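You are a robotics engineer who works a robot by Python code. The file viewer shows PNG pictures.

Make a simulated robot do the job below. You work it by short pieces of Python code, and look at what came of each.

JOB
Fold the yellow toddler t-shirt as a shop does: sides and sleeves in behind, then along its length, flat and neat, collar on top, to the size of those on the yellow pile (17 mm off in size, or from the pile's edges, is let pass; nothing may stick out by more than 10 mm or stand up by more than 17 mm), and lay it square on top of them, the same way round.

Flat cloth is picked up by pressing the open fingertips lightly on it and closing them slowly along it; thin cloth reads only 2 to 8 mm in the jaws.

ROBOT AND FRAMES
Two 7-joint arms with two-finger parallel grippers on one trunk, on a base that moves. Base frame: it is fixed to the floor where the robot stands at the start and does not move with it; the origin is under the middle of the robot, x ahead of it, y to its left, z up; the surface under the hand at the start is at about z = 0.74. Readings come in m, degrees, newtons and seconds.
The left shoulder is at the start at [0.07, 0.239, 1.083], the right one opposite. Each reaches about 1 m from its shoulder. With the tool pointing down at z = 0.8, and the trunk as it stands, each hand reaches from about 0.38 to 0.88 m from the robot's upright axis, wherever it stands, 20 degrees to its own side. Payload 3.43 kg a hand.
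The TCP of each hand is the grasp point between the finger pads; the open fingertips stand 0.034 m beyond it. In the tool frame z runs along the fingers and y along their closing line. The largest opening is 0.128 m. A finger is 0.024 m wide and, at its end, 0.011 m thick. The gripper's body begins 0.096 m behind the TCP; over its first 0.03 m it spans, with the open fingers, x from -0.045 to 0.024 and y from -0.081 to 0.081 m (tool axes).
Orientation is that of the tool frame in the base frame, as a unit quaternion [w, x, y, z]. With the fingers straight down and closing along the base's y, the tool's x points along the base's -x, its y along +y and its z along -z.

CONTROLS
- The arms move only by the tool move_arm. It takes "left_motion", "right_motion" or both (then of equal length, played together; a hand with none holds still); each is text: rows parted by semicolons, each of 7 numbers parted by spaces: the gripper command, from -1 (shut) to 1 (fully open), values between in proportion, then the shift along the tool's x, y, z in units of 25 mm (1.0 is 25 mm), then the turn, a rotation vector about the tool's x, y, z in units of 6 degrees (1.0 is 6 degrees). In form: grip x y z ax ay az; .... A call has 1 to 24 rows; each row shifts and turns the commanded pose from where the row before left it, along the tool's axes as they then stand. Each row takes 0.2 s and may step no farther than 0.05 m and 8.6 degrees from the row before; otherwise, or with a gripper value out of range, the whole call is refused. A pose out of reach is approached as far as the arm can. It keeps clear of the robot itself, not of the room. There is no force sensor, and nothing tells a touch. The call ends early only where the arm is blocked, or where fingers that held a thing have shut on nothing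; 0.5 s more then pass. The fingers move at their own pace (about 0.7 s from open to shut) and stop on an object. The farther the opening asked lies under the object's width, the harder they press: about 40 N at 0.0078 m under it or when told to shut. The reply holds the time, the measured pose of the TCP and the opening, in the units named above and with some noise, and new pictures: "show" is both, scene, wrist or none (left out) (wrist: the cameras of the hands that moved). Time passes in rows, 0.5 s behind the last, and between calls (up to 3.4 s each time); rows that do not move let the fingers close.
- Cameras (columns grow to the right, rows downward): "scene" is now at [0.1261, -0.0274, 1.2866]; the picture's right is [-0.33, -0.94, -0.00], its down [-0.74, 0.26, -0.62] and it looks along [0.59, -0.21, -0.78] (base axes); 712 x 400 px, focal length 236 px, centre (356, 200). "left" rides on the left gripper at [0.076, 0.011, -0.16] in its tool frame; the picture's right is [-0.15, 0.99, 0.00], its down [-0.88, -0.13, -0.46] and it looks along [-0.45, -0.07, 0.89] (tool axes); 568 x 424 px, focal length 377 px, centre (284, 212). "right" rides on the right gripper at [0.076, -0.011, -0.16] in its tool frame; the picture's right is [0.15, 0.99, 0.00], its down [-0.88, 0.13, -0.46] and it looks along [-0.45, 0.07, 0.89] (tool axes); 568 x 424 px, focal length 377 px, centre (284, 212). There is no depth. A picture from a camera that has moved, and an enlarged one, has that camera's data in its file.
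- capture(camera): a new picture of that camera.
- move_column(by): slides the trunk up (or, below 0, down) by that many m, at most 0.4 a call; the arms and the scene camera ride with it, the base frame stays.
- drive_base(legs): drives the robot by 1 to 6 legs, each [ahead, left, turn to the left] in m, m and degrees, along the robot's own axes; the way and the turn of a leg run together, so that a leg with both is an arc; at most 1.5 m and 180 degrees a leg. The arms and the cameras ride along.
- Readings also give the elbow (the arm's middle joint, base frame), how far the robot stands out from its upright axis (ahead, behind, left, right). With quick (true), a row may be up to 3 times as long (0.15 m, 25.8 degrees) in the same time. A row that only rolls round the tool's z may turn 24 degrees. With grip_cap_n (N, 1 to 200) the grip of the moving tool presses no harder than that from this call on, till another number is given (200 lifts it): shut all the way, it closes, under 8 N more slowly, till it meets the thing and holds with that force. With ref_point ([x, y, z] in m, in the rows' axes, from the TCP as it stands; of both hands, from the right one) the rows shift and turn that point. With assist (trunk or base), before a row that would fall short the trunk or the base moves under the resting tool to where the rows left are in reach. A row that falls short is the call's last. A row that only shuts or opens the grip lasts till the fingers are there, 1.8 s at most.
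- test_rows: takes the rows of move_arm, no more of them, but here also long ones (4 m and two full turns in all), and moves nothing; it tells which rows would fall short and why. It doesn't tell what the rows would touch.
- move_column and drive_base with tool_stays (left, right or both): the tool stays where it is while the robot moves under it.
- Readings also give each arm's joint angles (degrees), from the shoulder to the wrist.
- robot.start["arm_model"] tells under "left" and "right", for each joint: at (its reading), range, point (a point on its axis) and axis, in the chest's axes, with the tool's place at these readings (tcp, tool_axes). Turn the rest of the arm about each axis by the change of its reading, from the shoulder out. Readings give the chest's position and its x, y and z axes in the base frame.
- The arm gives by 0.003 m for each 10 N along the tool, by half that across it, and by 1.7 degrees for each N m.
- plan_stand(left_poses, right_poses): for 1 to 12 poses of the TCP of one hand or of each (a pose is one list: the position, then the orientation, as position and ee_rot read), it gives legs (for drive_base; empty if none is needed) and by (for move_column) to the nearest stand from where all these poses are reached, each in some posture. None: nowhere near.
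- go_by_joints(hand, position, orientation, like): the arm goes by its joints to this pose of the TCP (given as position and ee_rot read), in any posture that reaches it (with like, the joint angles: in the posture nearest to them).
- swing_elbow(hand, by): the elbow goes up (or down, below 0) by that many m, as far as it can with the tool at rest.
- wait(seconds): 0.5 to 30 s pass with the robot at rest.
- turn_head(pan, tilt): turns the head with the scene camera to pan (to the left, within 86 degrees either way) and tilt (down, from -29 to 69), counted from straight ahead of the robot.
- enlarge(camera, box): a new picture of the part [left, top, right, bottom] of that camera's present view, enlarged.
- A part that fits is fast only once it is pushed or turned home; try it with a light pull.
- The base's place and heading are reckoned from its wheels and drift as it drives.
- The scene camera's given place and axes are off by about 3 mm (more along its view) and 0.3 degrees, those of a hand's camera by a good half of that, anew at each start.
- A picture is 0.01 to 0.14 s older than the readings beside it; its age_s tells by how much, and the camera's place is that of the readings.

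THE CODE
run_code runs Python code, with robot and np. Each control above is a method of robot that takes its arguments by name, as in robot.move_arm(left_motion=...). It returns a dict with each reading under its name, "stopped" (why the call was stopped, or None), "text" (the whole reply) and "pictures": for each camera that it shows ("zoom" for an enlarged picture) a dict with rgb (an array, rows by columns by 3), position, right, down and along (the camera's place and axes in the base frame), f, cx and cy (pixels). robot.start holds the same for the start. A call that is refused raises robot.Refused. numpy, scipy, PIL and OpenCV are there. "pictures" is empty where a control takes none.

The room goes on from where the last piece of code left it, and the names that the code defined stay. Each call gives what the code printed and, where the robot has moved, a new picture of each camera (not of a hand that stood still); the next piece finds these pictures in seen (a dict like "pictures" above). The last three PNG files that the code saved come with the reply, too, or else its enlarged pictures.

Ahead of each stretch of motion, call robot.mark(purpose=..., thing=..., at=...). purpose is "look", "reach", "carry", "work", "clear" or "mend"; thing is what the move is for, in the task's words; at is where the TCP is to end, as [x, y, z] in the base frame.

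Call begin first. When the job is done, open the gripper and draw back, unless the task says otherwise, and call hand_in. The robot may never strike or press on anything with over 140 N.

Request:
begin()

```text
The code runs in /workdir/runs/start0.
time: 0.0
left_position: [0.603, 0.0027, 1.0372]
left_ee_rot: [-0.001, 0.0, 1.0, 0.0]
left_opening: 0.1281
left_joint angles: [108.7, 14.1, -88.0, 85.4, -72.4, 97.8, -107.3]
left_elbow: [0.471, 0.312, 1.2199]
right_position: [0.3847, -0.3539, 0.9945]
right_ee_rot: [0.0, -0.002, 1.0, -0.001]
right_opening: 0.1281
right_joint angles: [120.1, 72.0, -95.0, 135.1, -66.8, 99.9, -115.5]
right_elbow: [0.213, -0.637, 1.162]
trunk travel left (down, up): [-0.563, 0.377]
robot x, y, heading: [-0.002, -0.0006, -0.2]
stands out: [0.65, 0.3, 0.38, 0.71]
chest position: [0.004, -0.0017, 1.0824]
chest axes: [[1.0, 0.0, -0.0037], [0.0, 1.0, 0.0015], [0.0037, -0.0015, 1.0]]
head pan, tilt: [-19.6, 51.4]
at 0 s; pictures: scene, right, left
```

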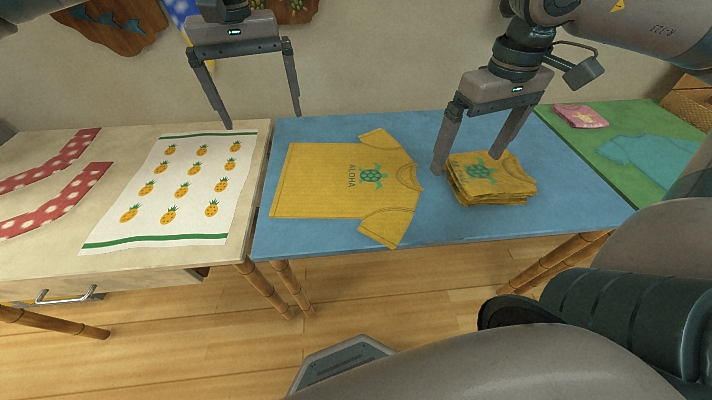

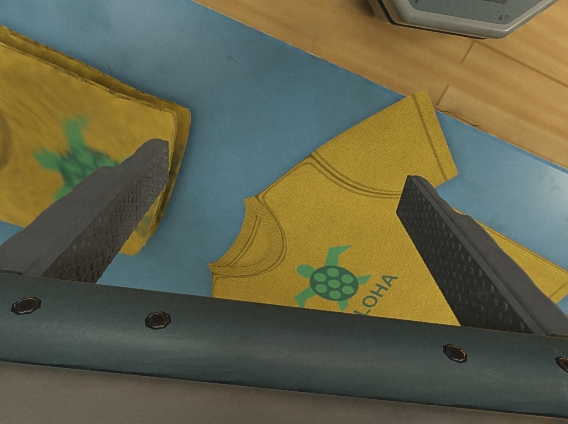

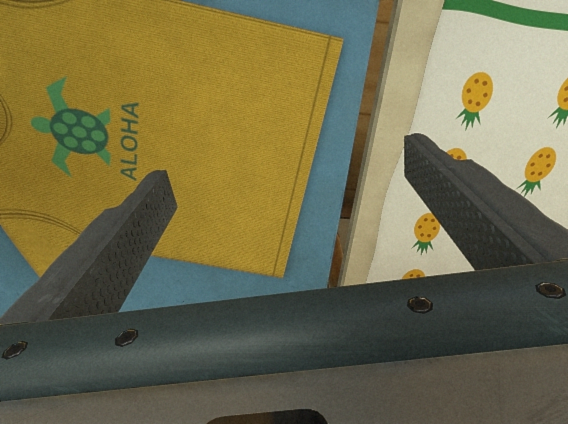

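```python
import numpy as np, cv2
from PIL import Image
s=robot.start
print(s.keys())
for k,v in s['pictures'].items():
    print(k,{a:b for a,b in v.items() if a!='rgb'})
print(s['arm_model'])
r=robot.enlarge(camera='scene',box=[250,100,440,260])
print(r['text'])
Image.fromarray(r['pictures']['zoom']['rgb']).save('a.png')
z1=r['pictures']['zoom']
r=robot.enlarge(camera='scene',box=[430,130,560,220])
Image.fromarray(r['pictures']['zoom']['rgb']).save('b.png')
z2=r['pictures']['zoom']
print({a:b for a,b in z2.items() if a!='rgb'}, z2['rgb'].shape)
```

```text
dict_keys(['stopped', 'text', 'time', 'left_position', 'left_ee_rot', 'left_opening', 'left_joint angles', 'left_elbow', 'right_position', 'right_ee_rot', 'right_opening', 'right_joint angles', 'right_elbow', 'trunk travel left (down, up)', 'robot x, y, heading', 'stands out', 'chest position', 'chest axes', 'head pan, tilt', 'pictures', 'arm_model'])
scene {'position': array([ 0.1261, -0.0274,  1.2866]), 'right': array([-3.347e-01, -9.423e-01, -2.000e-04]), 'down': array([-0.7384,  0.2624, -0.6213]), 'along': array([ 0.5855, -0.2078, -0.7836]), 'f': 235.6, 'cx': 356.0, 'cy': 200.0, 'age_s': 0.08}
right {'position': array([ 0.3084, -0.3649,  1.1533]), 'right': array([-0.1498,  0.9887, -0.001 ]), 'down': array([0.8806, 0.1339, 0.4545]), 'along': array([ 0.4496,  0.0672, -0.8907]), 'f': 377.1, 'cx': 284.0, 'cy': 212.0, 'age_s': 0.08}
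left {'position': array([0.5268, 0.0134, 1.1964]), 'right': array([1.459e-01, 9.893e-01, 4.000e-04]), 'down': array([ 0.8816, -0.1302,  0.4536]), 'along': array([ 0.4488, -0.0659, -0.8912]), 'f': 377.1, 'cx': 284.0, 'cy': 212.0, 'age_s': 0.103}
{'left': {'at': [108.74, 14.15, -87.97, 85.37, -72.4, 97.76, -107.25], 'range': [[-66.0, 170.0], [-23.0, 147.0], [-147.0, 147.0], [2.0, 144.0], [-164.0, 164.0], [-115.0, 115.0], [-172.0, 172.0]], 'point': [[0.066, 0.165, 0.0004], [0.066, 0.2411, 0.0002], [0.1839, 0.2726, 0.0407], [0.4661, 0.3144, 0.1387], [0.5269, 0.223, 0.1636], [0.5939, 0.0065, 0.1955], [0.5943, 0.0064, 0.1405]], 'axis': [[0.0, -1.0, 0.0015], [-0.3247, 0.0015, 0.9458], [-0.9171, -0.2449, -0.3145], [0.3327, -0.0357, -0.9424], [-0.2928, 0.946, -0.1392], [0.9551, 0.2964, 0.0051], [-0.0062, 0.0025, 1.0]], 'slides': [False, False, False, False, False, False, False], 'tcp': [0.5954, 0.0059, -0.0405], 'tool_axes': [[-1.0, 0.0002, -0.0062], [0.0002, 1.0, -0.0025], [0.0062, -0.0025, -1.0]]}, 'right': {'at': [120.1, 72.02, -95.05, 135.13, -66.81, 99.95, -115.45], 'range': [[-66.0, 170.0], [-23.0, 147.0], [-147.0, 147.0], [2.0, 144.0], [-164.0, 164.0], [-115.0, 115.0], [-172.0, 172.0]], 'point': [[0.066, -0.1616, 0.0009], [0.066, -0.2378, 0.001], [0.1003, -0.36, 0.0212], [0.2084, -0.6351, 0.0815], [0.2796, -0.5538, 0.1129], [0.3756, -0.3498, 0.1523], [0.376, -0.3501, 0.0973]], 'axis': [[0.0, -1.0, 0.0015], [0.5047, -0.0013, -0.8633], [0.2665, -0.9509, 0.1573], [-0.4305, 0.0286, 0.9021], [0.4194, 0.8913, 0.1719], [-0.9042, 0.4271, -0.0084], [0.0073, -0.0043, -1.0]], 'slides': [False, False, False, False, False, False, False], 'tcp': [0.3773, -0.3508, -0.0837], 'tool_axes': [[-1.0, -0.0029, -0.0073], [-0.0029, 1.0, -0.0043], [0.0073, -0.0043, -1.0]]}}
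2.50 times; it has an f, cx and cy of its own
{'position': array([ 0.1261, -0.0274,  1.2866]), 'right': array([-3.347e-01, -9.423e-01, -2.000e-04]), 'down': array([-0.7384,  0.2624, -0.6213]), 'along': array([ 0.5855, -0.2078, -0.7836]), 'f': 1046.9, 'cx': -261.8, 'cy': 311.1, 'age_s': 0.08} (400, 712, 3)
at 0 s; pictures: a.png, b.png
```

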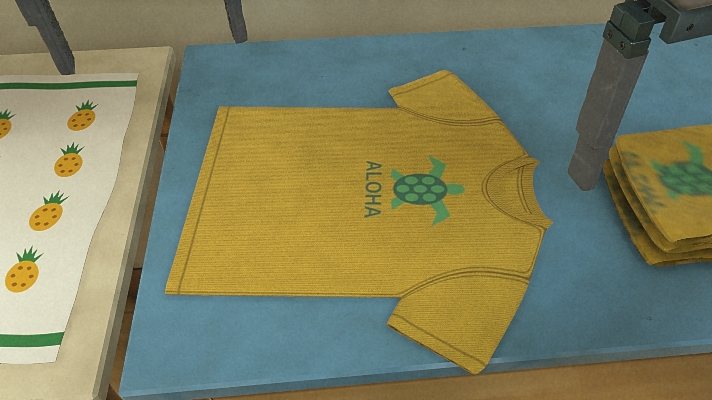

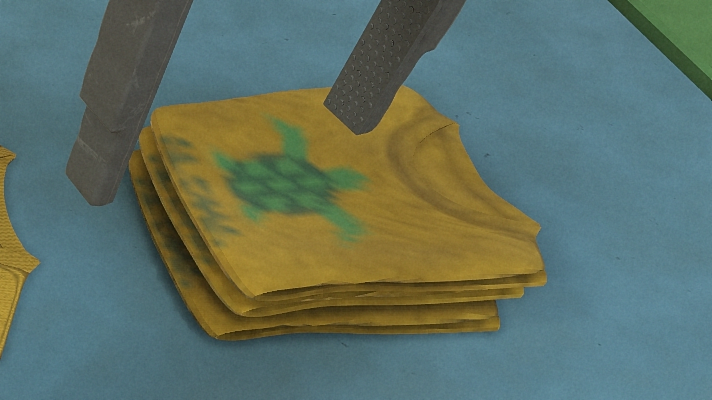

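```python
def ray(c,u,v):
    d=c['along']+c['right']*(u-c['cx'])/c['f']+c['down']*(v-c['cy'])/c['f']
    return np.array(c['position']),d/np.linalg.norm(d)
def px2(c,u,v,z):
    p,d=ray(c,u,v); return p+d*(z-p[2])/d[2]
def proj(c,P):
    q=np.asarray(P)-c['position']
    zz=q@c['along']
    return np.stack([c['cx']+c['f']*(q@c['right'])/zz, c['cy']+c['f']*(q@c['down'])/zz],-1)
def tri(*obs):
    A=np.zeros((3,3));b=np.zeros(3)
    for c,u,v in obs:
        p,d=ray(c,u,v);M=np.eye(3)-np.outer(d,d);A+=M;b+=M@p
    X=np.linalg.solve(A,b)
    return X,[np.round(proj(c,X)-[u,v],1) for c,u,v in obs]
S0=s['pictures']
print(tri((z1,219,106),(S0['left'],285,277)))
print(tri((z1,165,294),(S0['left'],343,38)))
print(tri((z1,387,323),(S0['right'],458,175)))
print(tri((z1,480,375),(S0['right'],425,90)))
print(tri((z1,553,224),(S0['right'],247,198)))
print(tri((z1,540,161),(S0['right'],208,265)))
for k in ['left','right']:
    Image.fromarray(cv2.resize(S0[k]['rgb'],None,fx=2,fy=2,interpolation=cv2.INTER_CUBIC)).save(k+'.png')
```

```text
(array([ 0.85811116, -0.0343405 ,  0.74853308]), [array([-0.3,  0.1]), array([-0.4,  0.1])])
(array([0.55328238, 0.07623803, 0.74487091]), [array([ 1.6, -0.4]), array([ 1.5, -0.4])])
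(array([ 0.43695091, -0.14151281,  0.74336835]), [array([-0.1, -0.2]), array([-0. , -0.2])])
(array([ 0.35018062, -0.20946404,  0.74149313]), [array([-1. , -1.1]), array([-0.2, -1.4])])
(array([ 0.5032318 , -0.38095247,  0.74156042]), [array([-0.5, -0.6]), array([-0.1, -0.7])])
(array([ 0.60847879, -0.42152646,  0.74081755]), [array([-0.3, -0.6]), array([-0. , -0.7])])
at 0 s; pictures: left.png, right.png
```

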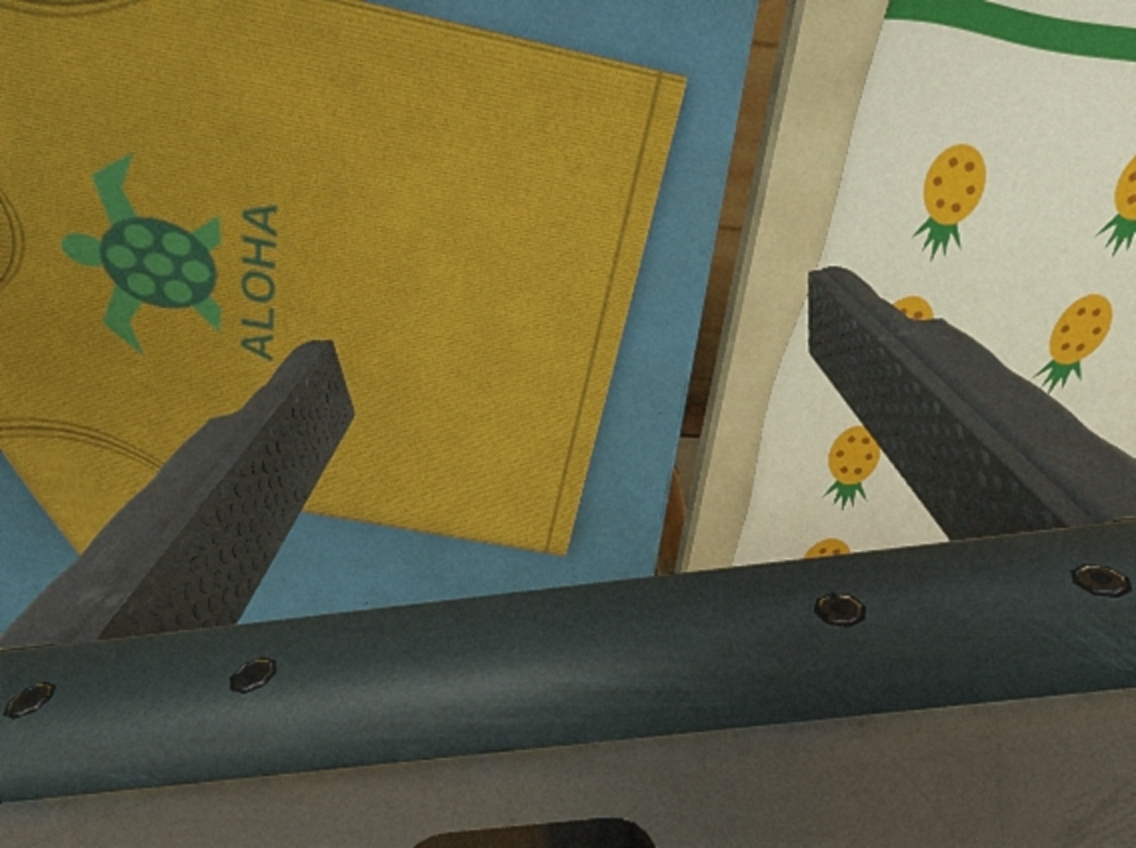

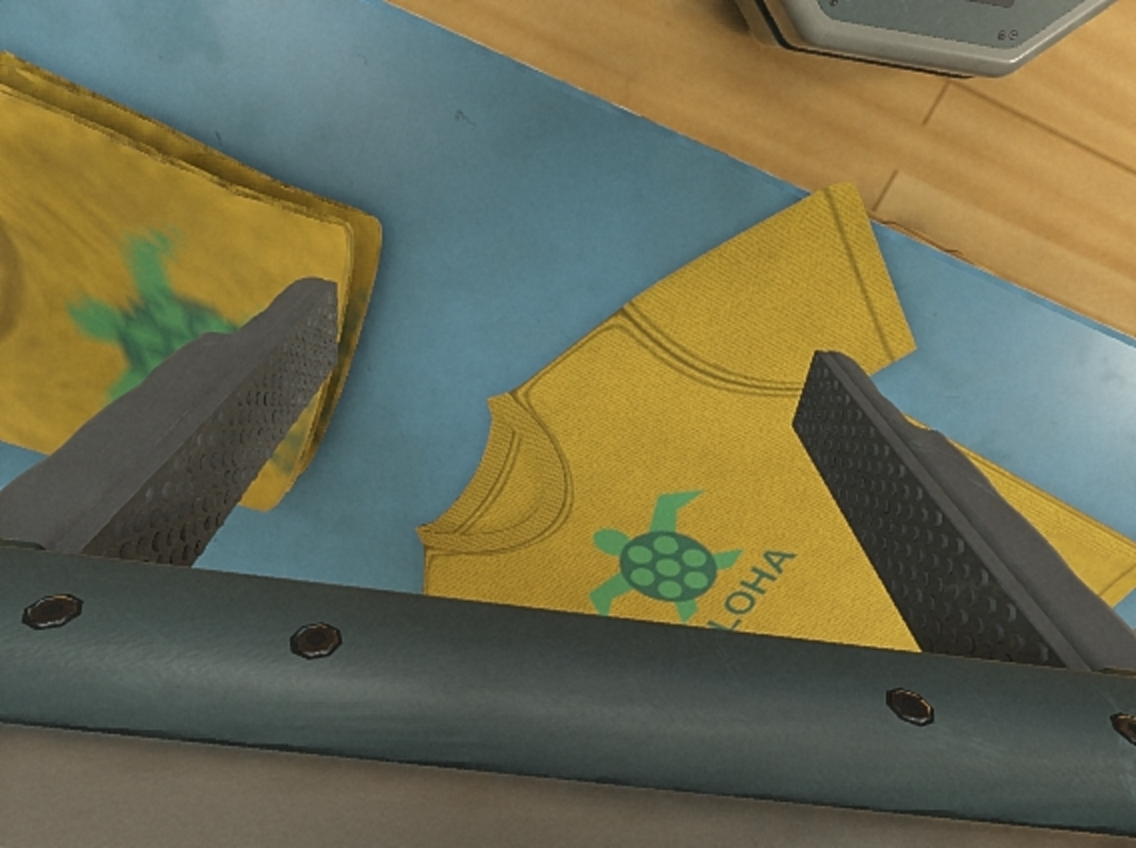

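```python
ZT=0.742
pts={'hemfar':(219,106),'hemnear':(165,294),'pitfar':(398,107),'pitnear':(400,297),'cuffnear_lo':(387,323),'cuffnear_hi':(480,375),'cufffar_lo':(388,90),'cufffar_hi':(447,69),'shfar':(501,120),'shnear':(530,280),'collarnear':(553,224),'collarfar':(540,161),'tabNL':(120,397),'tabFL':(186,45),'tabN2':(712,352),'tabF2':(600,24)}
W={k:px2(z1,*v,ZT) for k,v in pts.items()}
for k,v in W.items(): print(k,v.round(4))
hm=(W['hemfar']+W['hemnear'])/2; cm=(W['collarfar']+W['collarnear'])/2
d=cm-hm; print(np.linalg.norm(d),np.degrees(np.arctan2(d[1],d[0])))
for a,b in [('hemnear','hemfar'),('hemnear','pitnear'),('hemfar','pitfar'),('tabNL','tabN2'),('tabNL','tabFL'),('tabFL','tabF2')]:
    d=W[b]-W[a]; print(a,b,np.linalg.norm(d),np.degrees(np.arctan2(d[1],d[0])))
```

```text
hemfar [ 0.8672 -0.0349  0.742 ]
hemnear [0.5556 0.0785 0.742 ]
pitfar [ 0.7773 -0.2811  0.742 ]
pitnear [ 0.4642 -0.1668  0.742 ]
cuffnear_lo [ 0.4374 -0.1419  0.742 ]
cuffnear_hi [ 0.3485 -0.2097  0.742 ]
cufffar_lo [ 0.8202 -0.281   0.742 ]
cufffar_hi [ 0.8395 -0.3858  0.742 ]
shfar [ 0.7004 -0.4096  0.742 ]
shnear [ 0.4365 -0.3139  0.742 ]
collarnear [ 0.5019 -0.3807  0.742 ]
collarfar [ 0.6063 -0.4205  0.742 ]
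tabNL [0.4458 0.1347 0.742 ]
tabFL [ 1.0428 -0.0112  0.742 ]
tabN2 [ 0.2916 -0.4478  0.742 ]
tabF2 [ 0.8711 -0.6816  0.742 ]
0.4507504655263606 -110.43078459533122
hemnear hemfar 0.3316557561283304 -20.00642970229947
hemnear pitnear 0.2618043578971678 -110.44057671521026
hemfar pitfar 0.2620462623900517 -110.07545173106485
tabNL tabN2 0.6024861037485174 -104.82421555090723
tabNL tabFL 0.6145509422550838 -13.73078672558054
tabFL tabF2 0.691998892932503 -104.36711572616478
at 0 s; pictures: none, as the robot has not moved
```

```python
TH=np.radians(-20.2)
EX=np.array([np.cos(TH),np.sin(TH),0]);EY=np.array([-np.sin(TH),np.cos(TH),0]);EZ=np.array([0,0,1.])
O=np.array([cm[0],cm[1],0])
def toB(a,b,z): return O+a*EX+b*EY+z*EZ
def toS(P): q=np.asarray(P)-O; return np.array([q@EX,q@EY,P[2]])
for k,v in W.items(): print(k,toS(v).round(4))
def topdown(cams,z=ZT,ar=(-0.32,0.36),br=(-0.40,0.58),res=0.001,grid=0.05,fn=None):
    # picture: up = +X(far), left = +Y(hem)
    A=np.arange(ar[1],ar[0],-res);B=np.arange(br[1],br[0],-res)
    AA,BB=np.meshgrid(A,B,indexing='ij')
    P=O+AA[...,None]*EX+BB[...,None]*EY+z*EZ
    out=np.zeros(AA.shape+(3,),np.uint8)
    for c in cams:
        uv=proj(c,P).astype(np.float32); h,w=c['rgb'].shape[:2]
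        im=cv2.remap(np.ascontiguousarray(c['rgb']),uv[...,0]-0.5*0,uv[...,1]-0.5*0,cv2.INTER_CUBIC)
        m=(uv[...,0]>=0)&(uv[...,0]<w-1)&(uv[...,1]>=0)&(uv[...,1]<h-1)&(((P-c['position'])@c['along'])>0)
        out[m]=im[m]
    if grid:
        ov=out.copy()
        for a in np.arange(np.ceil(ar[0]/grid)*grid,ar[1],grid):
            y=int(round((ar[1]-a)/res)); cv2.line(ov,(0,y),(out.shape[1],y),(255,255,255),1)
        for b in np.arange(np.ceil(br[0]/grid)*grid,br[1],grid):
            x=int(round((br[1]-b)/res)); cv2.line(ov,(x,0),(x,out.shape[0]),(255,255,255),1)
        out=cv2.addWeighted(ov,0.3,out,0.7,0)
        for a in np.arange(np.ceil(ar[0]/grid)*grid,ar[1],grid):
            y=int(round((ar[1]-a)/res)); cv2.putText(out,'%d'%round(a*1000),(2,y-2),0,0.4,(255,255,255),1)
        for b in np.arange(np.ceil(br[0]/grid)*grid,br[1],grid):
            x=int(round((br[1]-b)/res)); cv2.putText(out,'%d'%round(b*1000),(x+2,12),0,0.4,(255,255,255),1)
    if fn: Image.fromarray(out).save(fn)
    return out
z3=robot.enlarge(camera='scene',box=[420,90,660,240])['pictures']['zoom']
topdown([S0['scene'],z3,z1,z2],fn='a.png')
topdown([z2],z=0.785,ar=(-0.15,0.15),br=(-0.32,0.0),res=0.0004,fn='b.png')
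print(tri((z2,255,297),(S0['right'],174,111)))
print(tri((z2,220,339),(S0['right'],190,109)))
print(tri((z2,154,106),(S0['right'],134,256)))
```

```text
hemfar [0.1676 0.4513 0.742 ]
hemnear [-0.164   0.4502  0.742 ]
pitfar [0.1682 0.1893 0.742 ]
pitnear [-0.1651  0.1884  0.742 ]
cuffnear_lo [-0.1988  0.2026  0.742 ]
cuffnear_hi [-0.2588  0.1082  0.742 ]
cufffar_lo [0.2085 0.2041 0.742 ]
cufffar_hi [0.2628 0.1124 0.742 ]
shfar [0.1404 0.0421 0.742 ]
shnear [-0.1403  0.0408  0.742 ]
collarnear [-5.59e-02  6.00e-04  7.42e-01]
collarfar [ 5.59e-02 -6.00e-04  7.42e-01]
tabNL [-0.2865  0.465   0.742 ]
tabFL [0.3242 0.5342 0.742 ]
tabN2 [-0.23   -0.1349  0.742 ]
tabF2 [ 0.3945 -0.1542  0.742 ]
(array([ 0.39911823, -0.45599698,  0.79524092]), [array([-0.6, -0.4]), array([-0.2, -0.4])])
(array([ 0.40399645, -0.45141316,  0.75086903]), [array([-3.1, -2.3]), array([-0.8, -2.1])])
(array([ 0.56976996, -0.4976824 ,  0.79523358]), [array([-0.2, -0.4]), array([-0. , -0.2])])
at 0 s; pictures: a.png, b.png
```

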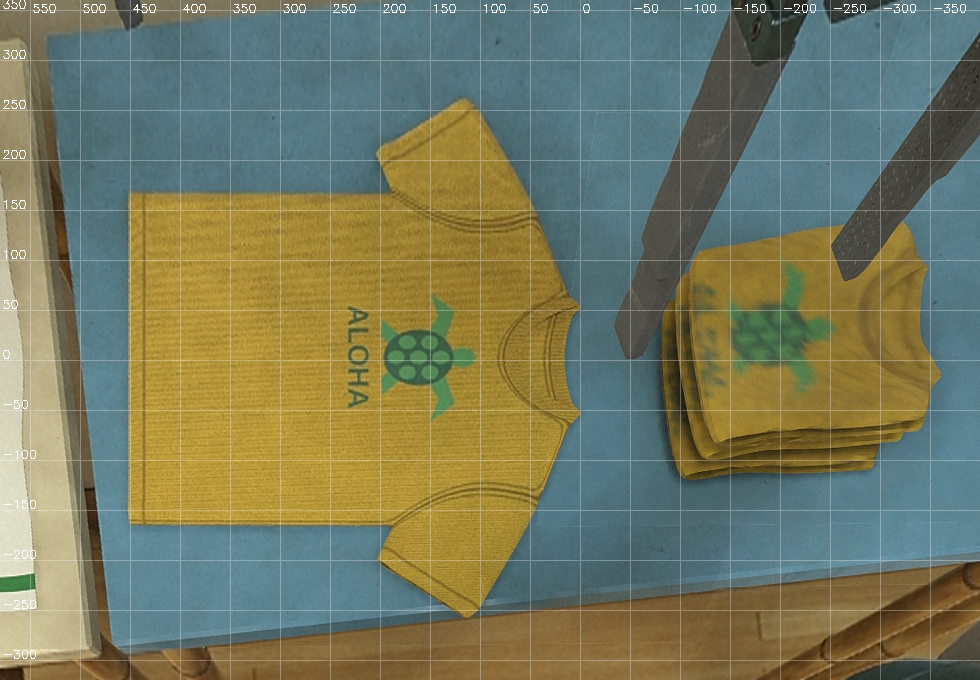

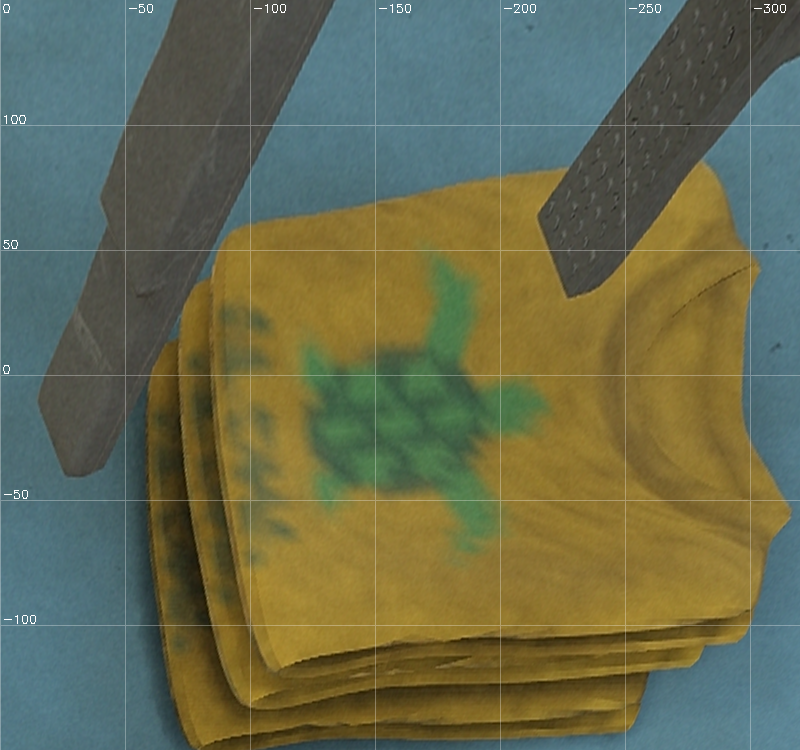

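```python
def zoom(cam,box,fn=None):
    z=robot.enlarge(camera=cam,box=[int(b) for b in box])['pictures']['zoom']
    if fn: Image.fromarray(z['rgb']).save(fn)
    return z
za=zoom('right',[0,10,280,270],'a.png')
zb=zoom('right',[370,70,490,220],'b.png')
zc=zoom('scene',[190,80,320,150],'c.png')
```

```text
at 0 s; pictures: a.png, b.png, c.png
```

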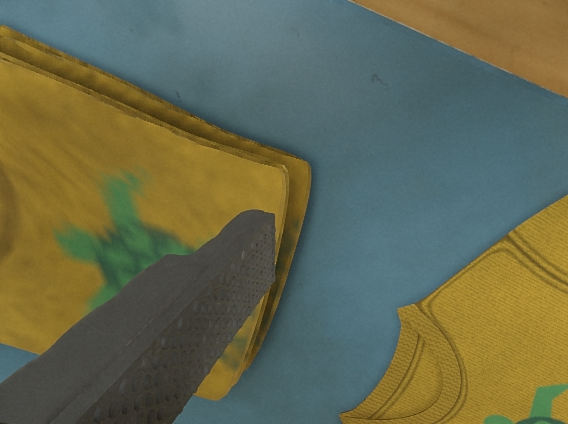

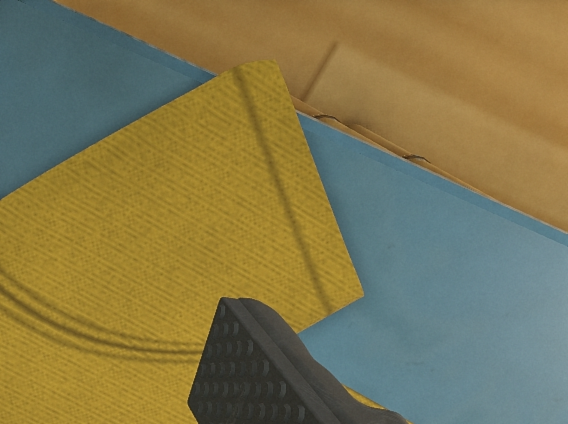

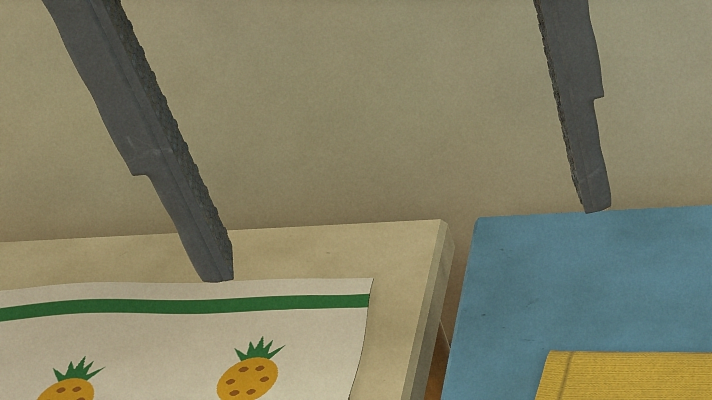

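```python
from scipy.spatial.transform import Rotation as Rot, Slerp
from scipy.optimize import least_squares
AM=s['arm_model']
def fk(h,q,pts=False):
    m=AM[h]; R=np.eye(3); t=np.zeros(3); P=[]
    for i in range(7):
        ax=np.array(m['axis'][i]);ax/=np.linalg.norm(ax);p=np.array(m['point'][i])
        P.append(R@p+t)
        Ri=Rot.from_rotvec(ax*np.radians(q[i]-m['at'][i])).as_matrix()
        t=R@(p-Ri@p)+t; R=R@Ri
    p=R@np.array(m['tcp'])+t; Rt=R@np.array(m['tool_axes']).T
    return (p,Rt,np.array(P)) if pts else (p,Rt)
def ik(h,p,R,q0,w=0.002):
    rg=np.array(AM[h]['range']); q0=np.clip(q0,rg[:,0]+3.1,rg[:,1]-3.1)
    def f(q):
        pp,RR=fk(h,q)
        return np.r_[(pp-p)*10,Rot.from_matrix(RR@R.T).as_rotvec(),w*np.radians(q-q0)]
    r=least_squares(f,q0,bounds=(rg[:,0]+3,rg[:,1]-3),x_scale=50,max_nfev=60)
    e=f(r.x); return r.x,np.linalg.norm(e[:3])/10,np.degrees(np.linalg.norm(e[3:6]))
def Rdown(camdeg,tx=0,ty=0):
    # tool x (camera side) heading camdeg, fingers down; then turn about tool x, tool y
    c=np.radians(camdeg); x=np.array([np.cos(c),np.sin(c),0]); z=np.array([0,0,-1.]); y=np.cross(z,x)
    return np.c_[x,y,z]@Rot.from_euler('XY',[tx,ty],degrees=True).as_matrix()
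# table edges
z4=zoom('scene',[240,200,440,290]); z5=zoom('scene',[440,190,650,280]); z6=zoom('scene',[270,310,420,400],'c.png')
def blue_edge(z,cols):
    im=z['rgb'].astype(int); m=(im[...,2]>im[...,0]+25)
    out=[]
    for c in cols:
        r=np.where(m[:,c])[0]
        if len(r): out.append(px2(z,c,r.max()+0.5,0.7385))
    return np.array(out)
E=np.r_[blue_edge(z4,range(80,420,20)),blue_edge(z5,range(20,520,20))]
pf=np.polyfit(E[:,1],E[:,0],1); print(pf,np.degrees(np.arctan(pf[0])),np.std(np.polyval(pf,E[:,1])-E[:,0]))
for zz in (0.15,0.2,0.25): print(px2(S0['scene'],365,335,zz))
print(tri((S0['scene'],365,335),(S0['right'],505,38)))
```

```text
[0.24747376 0.40889401] 13.89993429872181 0.003921266842430242
[ 0.27531149 -0.12059238  0.15      ]
[ 0.26874755 -0.11649277  0.2       ]
[ 0.26218361 -0.11239316  0.25      ]
(array([ 0.25202171, -0.07561303,  0.58732374]), [array([ -7.7, -12.4]), array([  2.3, -29. ])])
at 0 s; pictures: c.png
```

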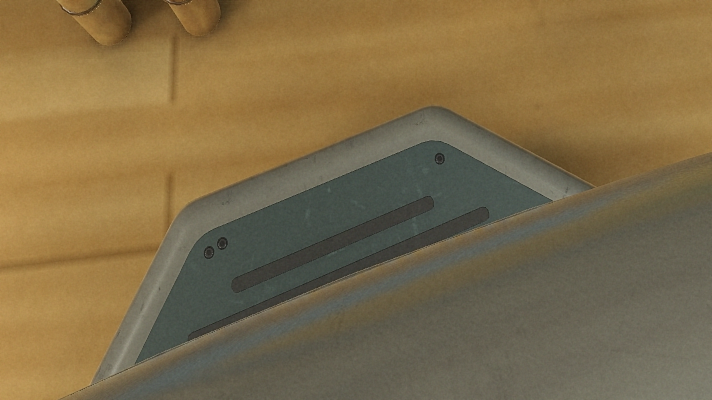

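```python
PH=-14.2
U=np.array([np.cos(np.radians(PH)),np.sin(np.radians(PH)),0]);V=np.array([-U[1],U[0],0])
OT=np.array([0.4445,0.135,0])
def T2B(u,w,z): return OT+u*U+w*V+z*EZ
def B2T(P): q=np.asarray(P)-OT; return np.array([q@U,q@V,P[2]])
for k,v in W.items(): print(k,B2T(v).round(3))
print('robot',B2T([0,0,0]))
def chk(h,pT,camT,base,tx=0,ty=0,q0=None):
    # base=(u,w,heading rel. table,chest z)
    Rb=Rot.from_euler('z',base[2],degrees=True).as_matrix()
    p=Rb.T@(np.array(pT)-[base[0],base[1],base[3]])-[0.004,0,0]
    R=Rb.T@Rdown(camT,tx,ty)
    best=None
    for j7 in ([-100,0,100] if q0 is None else [None]):
        qq=np.array(AM[h]['at'][:6]+[j7]) if q0 is None else q0
        q,e,er=ik(h,p,R,qq)
        if best is None or e+er/500<best[1]+best[2]/500-1e-4: best=(q,e,er)
    return best
gs=B2T(toB(-0.2125,0.115,0.774)); gh=B2T(toB(-0.135,0.43,0.774)); print(gs,gh)
for base in [(-0.33,-0.33,0,1.083),(-0.30,-0.36,0,1.083),(-0.30,-0.36,0,1.2)]:
    print(base)
    for nm,h,p,c in [('pick','right',gs,84),('pick','left',gh,84),('hang','right',(0.15,-0.13,1.22),0),('hang','left',(0.465,-0.13,1.15),0),
        ('rev','right',(0.15,-0.53,0.87),0),('rev','left',(0.465,-0.48,0.8),0),('s2','right',(0.15,-0.15,0.774),0),('s2','left',(0.465,-0.22,0.774),0),
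        ('hem','right',(0.46,-0.43,0.774),90),('hem','left',(0.46,-0.29,0.774),90),('col','right',(0.08,-0.43,0.78),90),('col','left',(0.08,-0.29,0.78),90)]:
        q,e,er=chk(h,p,c,base); print(nm,h,q.round(0),round(e,4),round(er,1))
```

```text
hemfar [ 0.451 -0.061  0.742]
hemnear [ 0.122 -0.027  0.742]
pitfar [ 0.425 -0.322  0.742]
pitnear [ 0.093 -0.288  0.742]
cuffnear_lo [ 0.061 -0.27   0.742]
cuffnear_hi [-0.008 -0.358  0.742]
cufffar_lo [ 0.466 -0.311  0.742]
cufffar_hi [ 0.511 -0.408  0.742]
shfar [ 0.382 -0.465  0.742]
shnear [ 0.102 -0.437  0.742]
collarnear [ 0.182 -0.486  0.742]
collarfar [ 0.293 -0.499  0.742]
tabNL [ 0.001 -0.     0.742]
tabFL [0.616 0.005 0.742]
tabN2 [-0.005 -0.602  0.742]
tabF2 [ 0.614 -0.687  0.742]
robot [-0.39780196 -0.23991426  0.        ]
[ 0.03828309 -0.35578014  0.774     ] [ 0.14828501 -0.0506067   0.774     ]
(-0.33, -0.33, 0, 1.083)
pick right [  90.   17. -105.  133. -100.   79.   33.] 0.0 0.0
pick left [ 83.  57. -94. 125. -99.  84. 153.] 0.0 0.0
hang right [ 139.  -14. -103.   57.  -37.   98.   69.] 0.0 0.0
hang left [114.   1. -99.  10. -78. 108.   9.] 0.0032 4.1
rev right [ 105.   45. -106.  126.  -84.   80.   79.] 0.0 0.0
rev left [ 85. -20. -90.  18. -94.  74.  38.] 0.0095 12.3
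s2 right [ 87.  -7. -98.  90. -93.  83.  97.] 0.0 0.0
s2 left [  87.    7. -101.   41.  -83.   81.   33.] 0.0 0.0
hem right [  88.    8. -102.   43.  -82.   80.  -55.] 0.0 0.0
hem left [  87.   -1. -102.   34.  -81.   81.  125.] 0.0 0.0
col right [  89.   31. -102.  133.  -99.   82.   13.] 0.0 0.0
col left [  89.   21. -102.  128.  -98.   81. -162.] 0.0 0.0
(-0.3, -0.36, 0, 1.083)
pick right [  91.   10. -106.  134. -100.   78.   40.] 0.0 0.0
pick left [  83.   63.  -95.  130. -100.   84.  152.] 0.0 0.0
hang right [ 140.  -17. -100.   56.  -37.   98.   72.] 0.0 0.0
hang left [ 115.   11. -100.   28.  -74.  110.   18.] 0.0 0.0
rev right [ 105.   42. -105.  131.  -84.   79.   87.] 0.0 0.0
rev left [ 86. -20. -90.  17. -93.  83.  37.] 0.0028 3.7
s2 right [  90.  -12. -102.   90.  -90.   78.  101.] 0.0 0.0
s2 left [  88.   16. -101.   57.  -85.   80.   40.] 0.0 0.0
hem right [  89.    9. -103.   53.  -83.   79.  -46.] 0.0 0.0
hem left [  89.    9. -104.   53.  -82.   79.  134.] 0.0 0.0
col right [  87.   25. -101.  136. -100.   83.   21.] 0.0 0.0
col left [  88.   25. -102.  135. -100.   82. -158.] 0.0 0.0
(-0.3, -0.36, 0, 1.2)
pick right [  78.   11. -114.  127. -116.   77.   38.] 0.0 0.0
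pick left [  63.   60.  -90.  123. -114.   78.  150.] 0.0 0.0
hang right [ 141.  -17. -112.   73.  -31.   77.   73.] 0.0 0.0
hang left [ 110.   21. -105.   51.  -70.   96.   29.] 0.0 0.0
rev right [  78.   43.  -93.  129. -103.   87.   87.] 0.0 0.0
rev left [ 76. -20. -90.  15. -99.  72.  36.] 0.0055 7.0
s2 right [  71.  -11. -100.   83. -107.   82.   97.] 0.0 0.0
s2 left [ 78.  13. -99.  47. -91.  73.  36.] 0.0 0.0
hem right [  79.    5. -103.   44.  -88.   72.  -51.] 0.0 0.0
hem left [  78.    5. -102.   43.  -89.   73.  129.] 0.0 0.0
col right [  75.   25. -109.  129. -116.   80.   18.] 0.0 0.0
col left [  80.   23. -114.  129. -115.   75. -159.] 0.0 0.0
at 0 s; pictures: none, as the robot has not moved
```

```python
def marg(h,q):
    rg=np.array(AM[h]['range']); return np.min(np.minimum(q-rg[:,0],rg[:,1]-q))
wc=-0.33;u0=-0.01
keys=[('pick','right',gs,84),('pick','left',gh,84),('hang','right',(u0+.115,wc+.24,1.24),0),('hang','left',(u0+.43,wc+.24,1.165),0),
 ('rev','right',(u0+.115,wc-.19,0.85),0),('rev','left',(u0+.43,wc-.125,0.8),0),('end','right',(u0+.115,wc+.03,0.78),0),('s2','right',(u0+.115,wc+.22,0.774),0),('s2','left',(u0+.43,wc+.14,0.774),0),
 ('hem','right',(u0+.42,wc-.07,0.774),90),('hem','left',(u0+.42,wc+.07,0.774),90),('col','right',(u0+.04,wc-.07,0.78),90),('col','left',(u0+.04,wc+.07,0.78),90)]
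for base in [(-0.34,-0.36,0,1.083),(-0.34,-0.40,0,1.15),(-0.35,-0.33,-8,1.15),(-0.36,-0.42,0,1.15)]:
    print(base)
    for nm,h,p,c in keys:
        q,e,er=chk(h,p,c,base); print(' ',nm,h,q.round(0),round(e,4),round(er,1))
```

```text
(-0.34, -0.36, 0, 1.083)
  pick right [  90.   13. -104.  129.  -98.   79.   32.] 0.0 0.0
  pick left [ 84.  60. -95. 123. -98.  83. 148.] 0.0 0.0
  hang right [137. -20. -90.  50. -45.  99.  76.] 0.004 5.3
  hang left [ 117.   14. -100.   26.  -75.  112.   13.] 0.0 0.0
  rev right [ 100.   41. -102.  131.  -88.   81.   90.] 0.0 0.0
  rev left [ 86. -20. -91.  13. -91.  86.  34.] 0.0002 0.3
  end right [ 88.   9. -99. 113. -95.  82. 105.] 0.0 0.0
  s2 right [ 86. -17. -97.  83. -93.  83. 100.] 0.0 0.0
  s2 left [ 88.  20. -99.  60. -87.  81.  40.] 0.0 0.0
  hem right [  89.    7. -102.   54.  -84.   79.  -43.] 0.0 0.0
  hem left [  89.   14. -102.   59.  -84.   79.  135.] 0.0 0.0
  col right [  88.   20. -101.  135. -100.   83.   25.] 0.0 0.0
  col left [  90.   29. -104.  139. -101.   81. -159.] 0.0 0.0
(-0.34, -0.4, 0, 1.15)
  pick right [  84.    7. -109.  121. -105.   76.   33.] 0.0 0.0
  pick left [  75.   63.  -95.  118. -105.   77.  141.] 0.0 0.0
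  hang right [131. -20. -90.  59. -50.  87.  82.] 0.0071 9.7
  hang left [ 114.   24. -103.   43.  -73.  104.   19.] 0.0 0.0
  rev right [ 85.  35. -96. 129. -99.  86.  94.] 0.0 0.0
  rev left [  83.  -11. -101.   27.  -84.   80.   38.] 0.0 0.0
  end right [  79.    3. -100.  105. -103.   83.  103.] 0.0 0.0
  s2 right [  69.  -20.  -90.   74. -111.   89.   94.] 0.002 2.6
  s2 left [  83.   22. -100.   57.  -89.   76.   35.] 0.0 0.0
  hem right [  83.    0. -103.   44.  -86.   76.  -45.] 0.0 0.0
  hem left [ 82.  17. -99.  58. -90.  77. 132.] 0.0 0.0
  col right [  86.   13. -111.  127. -107.   76.   28.] 0.0 0.0
  col left [  84.   35. -112.  138. -112.   77. -163.] 0.0 0.0
(-0.35, -0.33, -8, 1.15)
  pick right [  85.    9. -110.  121. -105.   75.   23.] 0.0 0.0
  pick left [  73.   65.  -95.  124. -107.   78.  153.] 0.0 0.0
  hang right [133. -20. -90.  62. -47.  89.  76.] 0.005 6.8
  hang left [113.  32. -97.  54. -77. 106.  31.] 0.0 0.0
  rev right [ 86.  35. -96. 123. -97.  84.  81.] 0.0 0.0
  rev left [  82.  -10. -101.   22.  -84.   80.   40.] 0.0 0.0
  end right [  81.    4. -102.  106. -102.   80.   96.] 0.0 0.0
  s2 right [  68.  -20.  -90.   78. -112.   92.   89.] 0.0006 0.9
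  s2 left [  83.   28. -101.   63.  -89.   75.   44.] 0.0 0.0
  hem right [  81.   -9. -102.   28.  -85.   77.  -60.] 0.0 0.0
  hem left [ 82.  21. -99.  62. -91.  76. 139.] 0.0 0.0
  col right [  84.   16. -109.  127. -107.   77.   15.] 0.0 0.0
  col left [  83.   32. -111.  138. -112.   78. -153.] 0.0 0.0
(-0.36, -0.42, 0, 1.15)
  pick right [  86.    5. -110.  116. -103.   73.   30.] 0.0 0.0
  pick left [  77.   63.  -97.  114. -103.   76.  137.] 0.0 0.0
  hang right [130. -20. -90.  58. -52.  83.  81.] 0.0107 14.5
  hang left [ 112.   19. -101.   28.  -77.  106.    9.] 0.0 0.0
  rev right [ 85.  32. -96. 124. -98.  85.  93.] 0.0 0.0
  rev left [ 81. -17. -98.  10. -86.  81.  27.] 0.0004 0.5
  end right [  79.    1.  -99.   99. -103.   83.  100.] 0.0 0.0
  s2 right [  70.  -20.  -90.   71. -110.   83.   91.] 0.0052 7.0
  s2 left [  83.   20. -101.   49.  -87.   76.   29.] 0.0 0.0
  hem right [  81.   -8. -104.   27.  -83.   77.  -54.] 0.0 0.0
  hem left [ 82.  16. -99.  51. -89.  76. 126.] 0.0 0.0
  col right [  86.   11. -110.  123. -105.   75.   25.] 0.0 0.0
  col left [  88.   38. -115.  136. -111.   73. -168.] 0.0 0.0
at 0 s; pictures: none, as the robot has not moved
```

```python
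TIP=0.034
def q2R(q): return Rot.from_quat([q[1],q[2],q[3],q[0]]).as_matrix()
def R2q(R): q=Rot.from_matrix(R).as_quat(); return [q[3],q[0],q[1],q[2]]
def g_of(op): return float(np.clip(op/0.064-1,-1,1))
CMD={};GR={'left':1.0,'right':1.0};LAST=s
def sync(r,hands=('left','right')):
    for h in hands: CMD[h]=(np.array(r[h+'_position'],float),q2R(r[h+'_ee_rot']))
sync(s)
def rows_of(h,path,start=None):
    p,R=start or CMD[h]; out=[]
    for (pn,Rn,g) in path:
        d=R.T@(pn-p)/0.025; w=np.degrees(Rot.from_matrix(R.T@Rn).as_rotvec())/6
        out.append('%.4f %.4f %.4f %.4f %.4f %.4f %.4f'%(g,*d,*w)); p,R=pn,Rn
    return '; '.join(out)
def steps(h,path):
    p,R=CMD[h];m=0;a=0
    for pn,Rn,g in path:
        m=max(m,np.linalg.norm(pn-p));a=max(a,np.degrees(Rot.from_matrix(R.T@Rn).magnitude()));p,R=pn,Rn
    return round(m,4),round(a,2)
def test(L=None,R=None):
    kw={}
    if L: kw['left_motion']=rows_of('left',L)
    if R: kw['right_motion']=rows_of('right',R)
    try: print(robot.test_rows(**kw)['text'])
    except robot.Refused as e: print('refused',e)
def report(r):
    for h in ('left','right'):
        p=np.array(r[h+'_position']);e=p-CMD[h][0]
        print(h,'T',B2T(p).round(4),'err mm',(e*1000).round(1),'deg',np.degrees(Rot.from_matrix(q2R(r[h+'_ee_rot'])@CMD[h][1].T).as_rotvec()).round(1),'open',r[h+'_opening'],r[h+'_joint angles'])
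    print('t',r['time'],'stopped',r['stopped'],'base',r['robot x, y, heading'],'chest',r['chest position'])
def go(L=None,R=None,show='none',**kw):
    global LAST
    if L: kw['left_motion']=rows_of('left',L)
    if R: kw['right_motion']=rows_of('right',R)
    r=robot.move_arm(show=show,**kw); LAST=r
    for h,P in (('left',L),('right',R)):
        if P: CMD[h]=(P[-1][0].copy(),P[-1][1].copy());GR[h]=P[-1][2]
    report(r)
    if r['stopped']: print(r['text'])
    return r
def ease(n,k=0.25):
    # trapezoid speed profile, n samples ending at 1
    t=(np.arange(n)+0.5)/n; v=np.minimum(1,np.minimum(t,1-t)/k) if k>0 else np.ones(n)
    return np.cumsum(v)/v.sum()
def sm(t): t=np.clip(t,0,1); return t*t*(3-2*t)
CAM0=69.8
OP1=0.040
pL=toB(-0.164+0.007+OP1/2,0.432,0); pR=toB(-0.236+OP1/2,0.117,0)
print(B2T(pL),B2T(pR))
n=33; e=ease(n,0.1)
L0,R0=CMD['left'][0],CMD['right'][0]
PL=[(L0+(pL+EZ*0.83-L0)*sm(t),Rdown(180+(CAM0+180)*t),g_of(0.128+(OP1-0.128)*sm((t-0.3)/0.7))) for t in e]
PR=[(R0+(pR+EZ*0.83-R0)*sm(t),Rdown(180+(CAM0-180)*t),g_of(0.128+(OP1-0.128)*sm((t-0.3)/0.7))) for t in e]
print(steps('left',PL),steps('right',PR))
test(PL[2::3],PR[2::3])
```

```text
[ 0.14650502 -0.0484086   0.        ] [ 0.03501132 -0.35342525  0.        ]
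(np.float64(0.0108), np.float64(8.4)) (np.float64(0.0108), np.float64(3.71))
every row is in reach
at 0 s; pictures: scene
```

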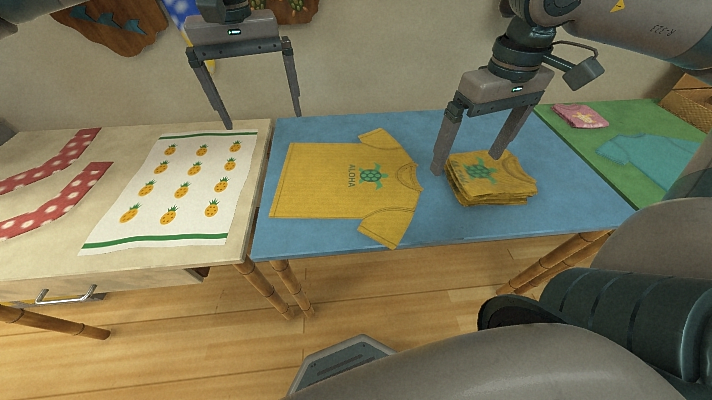

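```python
robot.mark(purpose='reach',thing='yellow toddler t-shirt',at=list(pL+EZ*0.775))
r1=go(PL[:12],PR[:12],show='both')
r2=go(PL[12:],PR[12:],show='both')
Image.fromarray(r1['pictures']['right']['rgb']).save('a.png')
```

```text
left T [ 0.1735 -0.0771  0.9805] err mm [-1.3  1.2  1.3] deg [ 0.2 -0.  -0.3] open 0.1281 [110.8, 16.8, -98.7, 92.3, -70.5, 86.9, -19.7]
right T [ 0.0537 -0.4503  0.9497] err mm [-0.6  0.7  1.2] deg [ 0.2  0.2 -0.2] open 0.1281 [117.1, 67.3, -100.0, 139.3, -71.8, 92.0, -70.0]
t 3.8 stopped None base [-0.002, -0.0006, -0.2] chest [0.004, -0.0014, 1.0815]
left T [ 0.1459 -0.0477  0.8313] err mm [-0.5  0.9  1.3] deg [ 0.2  0.1 -0.3] open 0.0399 [112.9, 16.0, -124.2, 102.6, -71.9, 60.1, 144.5]
right T [ 0.0344 -0.3521  0.8314] err mm [-0.2  1.4  1.4] deg [0.  0.2 0.1] open 0.0403 [102.7, 49.3, -108.3, 142.6, -92.0, 78.3, 22.3]
t 8.4 stopped None base [-0.002, -0.0006, -0.2] chest [0.0043, -0.001, 1.0823]
at 8 s; pictures: scene, right, left, a.png
```

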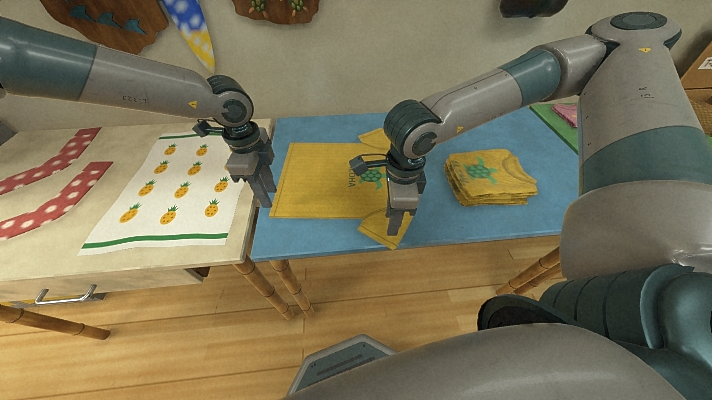

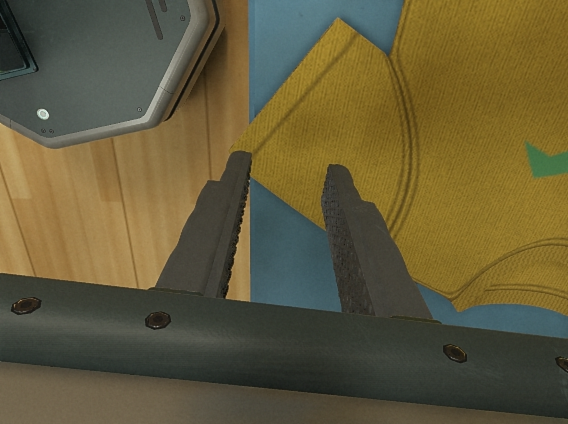

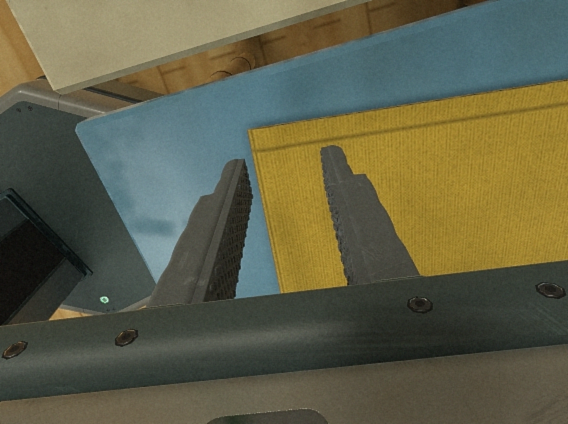

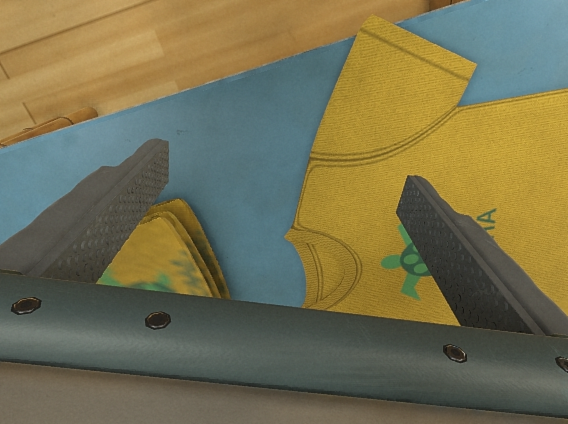

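```python
P1=r1['pictures'];P2=r2['pictures']
pile0=zoom('scene',[436,135,546,215],'c.png')
X,e_=tri((S0['right'],458,175),(P1['right'],477,64),(P2['right'],337,16));print(X,toS(X),e_)
X,e_=tri((S0['right'],247,198),(P1['right'],284,236),(P2['right'],456,315));print(X,toS(X),e_)
X,e_=tri((S0['left'],343,38),(P2['left'],248,129));print(X,toS(X),e_)
def mark_fingers(img,h,p,R,op,z,ar,br,res):
    for sg in (-1,1):
        c=[p+R@np.array([x,sg*y,0]) for x,y in [(-.012,op/2),(.012,op/2),(.012,op/2+.011),(-.012,op/2+.011)]]
        c=[toS(k) for k in c]
        cv2.polylines(img,[np.array([[(br[1]-k[1])/res,(ar[1]-k[0])/res] for k in c]).round().astype(np.int32)],True,(255,0,0),1)
ar=(-0.29,-0.13);br=(0.03,0.23);im1=topdown([P2['right']],z=0.742,ar=ar,br=br,res=0.0004,grid=0.02)
mark_fingers(im1,'right',np.array(r2['right_position']),q2R(r2['right_ee_rot']),OP1,0,ar,br,0.0004)
ar=(-0.22,-0.06);br=(0.33,0.53);im2=topdown([P2['left']],z=0.742,ar=ar,br=br,res=0.0004,grid=0.02)
mark_fingers(im2,'left',np.array(r2['left_position']),q2R(r2['left_ee_rot']),OP1,0,ar,br,0.0004)
hh=min(im1.shape[0],im2.shape[0]);Image.fromarray(np.hstack([im2[:hh],im1[:hh]])).save('a.png')
```

```text
[ 0.43590732 -0.14389686  0.74777751] [-0.19952411  0.20011968  0.74777751] [array([-0.1,  0.1]), array([0.1, 0.1]), array([-0.3, -0. ])]
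[ 0.50059597 -0.38084076  0.7518869 ] [-5.69979590e-02  8.63504875e-05  7.51886895e-01] [array([-0.6,  0.9]), array([ 0.4, -0.8]), array([-0.9,  0.1])]
[0.55527592 0.07463649 0.73548942] [-0.16295669  0.44642946  0.73548942] [array([-1. ,  1.5]), array([-2.5, -0.5])]
at 8 s; pictures: c.png, a.png
```

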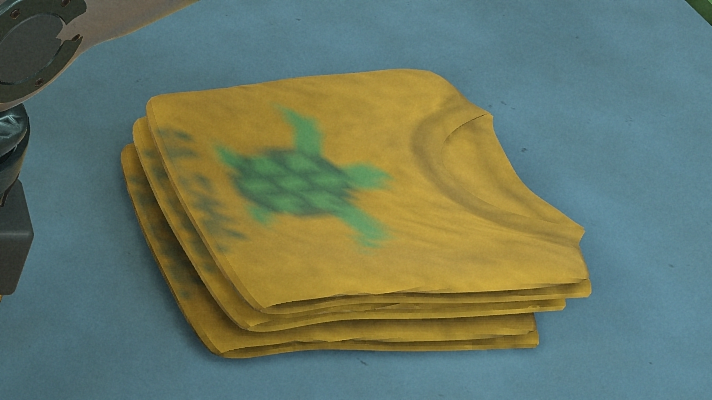

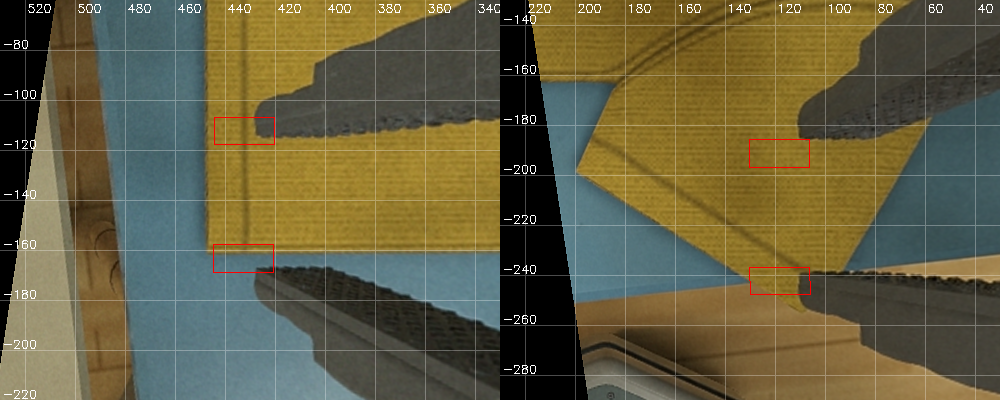

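```python
sync(r2)
pL=toB(-0.162+0.009+OP1/2,0.431,0); pR=toB(-0.227+OP1/2,0.116,0)
def line(h,p,R=None,g=None,n=6,k=0.3):
    p0,R0=CMD[h]; R=R0 if R is None else R; g0=GR[h]; g=g0 if g is None else g
    sl=Slerp([0,1],Rot.from_matrix([R0,R]))
    return [(p0+(p-p0)*t,sl(min(t,1)).as_matrix(),g0+(g-g0)*t) for t in ease(n,k)]
def down(h,p,R,n=6):
    p0,R0=CMD[h]; sl=Slerp([0,1],Rot.from_matrix([R0,R])); out=[]
    for i in range(1,n+1):
        t=i/n; a=sm(t/0.6); b=1-(1-t)**1.7
        q=p0+(p-p0)*a; q[2]=p0[2]+(p[2]-p0[2])*b
        out.append((q,sl(a).as_matrix(),GR[h]))
    return out
r=go(down('left',pL+EZ*0.776,Rdown(CAM0)),down('right',pR+EZ*0.776,Rdown(CAM0)),show='both')
```

```text
left T [ 0.1501 -0.05    0.7768] err mm [-0.4 -0.1  0.8] deg [ 0.1 -0.3  0.2] open 0.0399 [107.9, 14.1, -127.0, 101.0, -77.1, 55.8, 147.4]
right T [ 0.0433 -0.3557  0.7768] err mm [-0.6 -0.1  0.8] deg [-0.  -0.2 -0.3] open 0.0403 [96.0, 49.2, -112.7, 140.2, -102.1, 75.6, 22.4]
t 10.0 stopped None base [-0.002, -0.0006, -0.2] chest [0.0041, -0.0009, 1.0863]
at 10 s; pictures: scene, right, left
```

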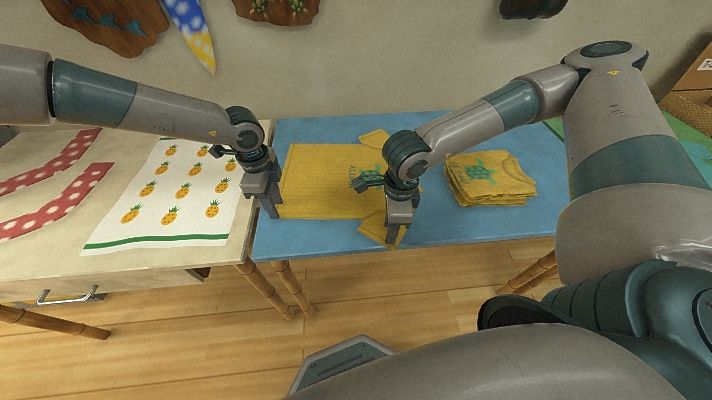

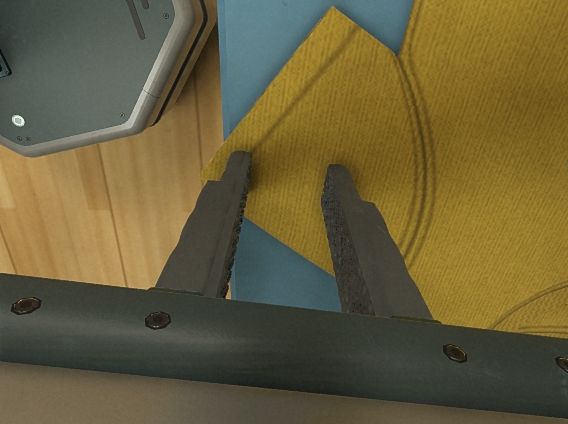

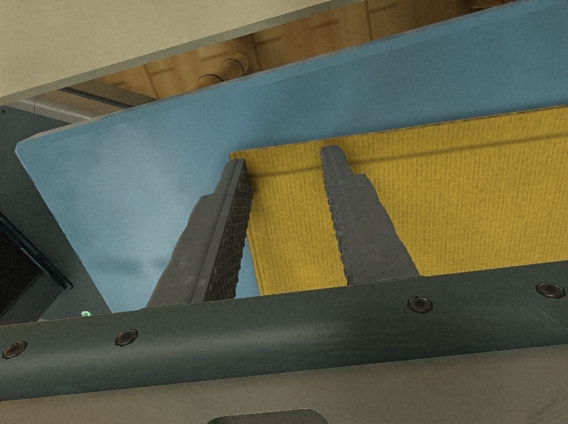

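```python
robot.mark(purpose='work',thing='yellow toddler t-shirt',at=list(pL+EZ*0.7735))
r=go(line('left',pL+EZ*0.7735,n=1,k=0),line('right',pR+EZ*0.7735,n=1,k=0))
```

```text
left T [ 0.15   -0.0499  0.7764] err mm [-0.4 -0.   2.9] deg [ 0.  -0.4  0.2] open 0.0399 [107.8, 14.1, -127.1, 101.0, -77.2, 55.7, 147.4]
right T [ 0.0432 -0.3557  0.7764] err mm [-0.7 -0.1  2.9] deg [-0.1 -0.3 -0.3] open 0.0403 [95.9, 49.2, -112.7, 140.2, -102.2, 75.6, 22.3]
t 10.5 stopped None base [-0.002, -0.0006, -0.2] chest [0.0036, -0.0009, 1.0864]
at 10 s; pictures: scene
```

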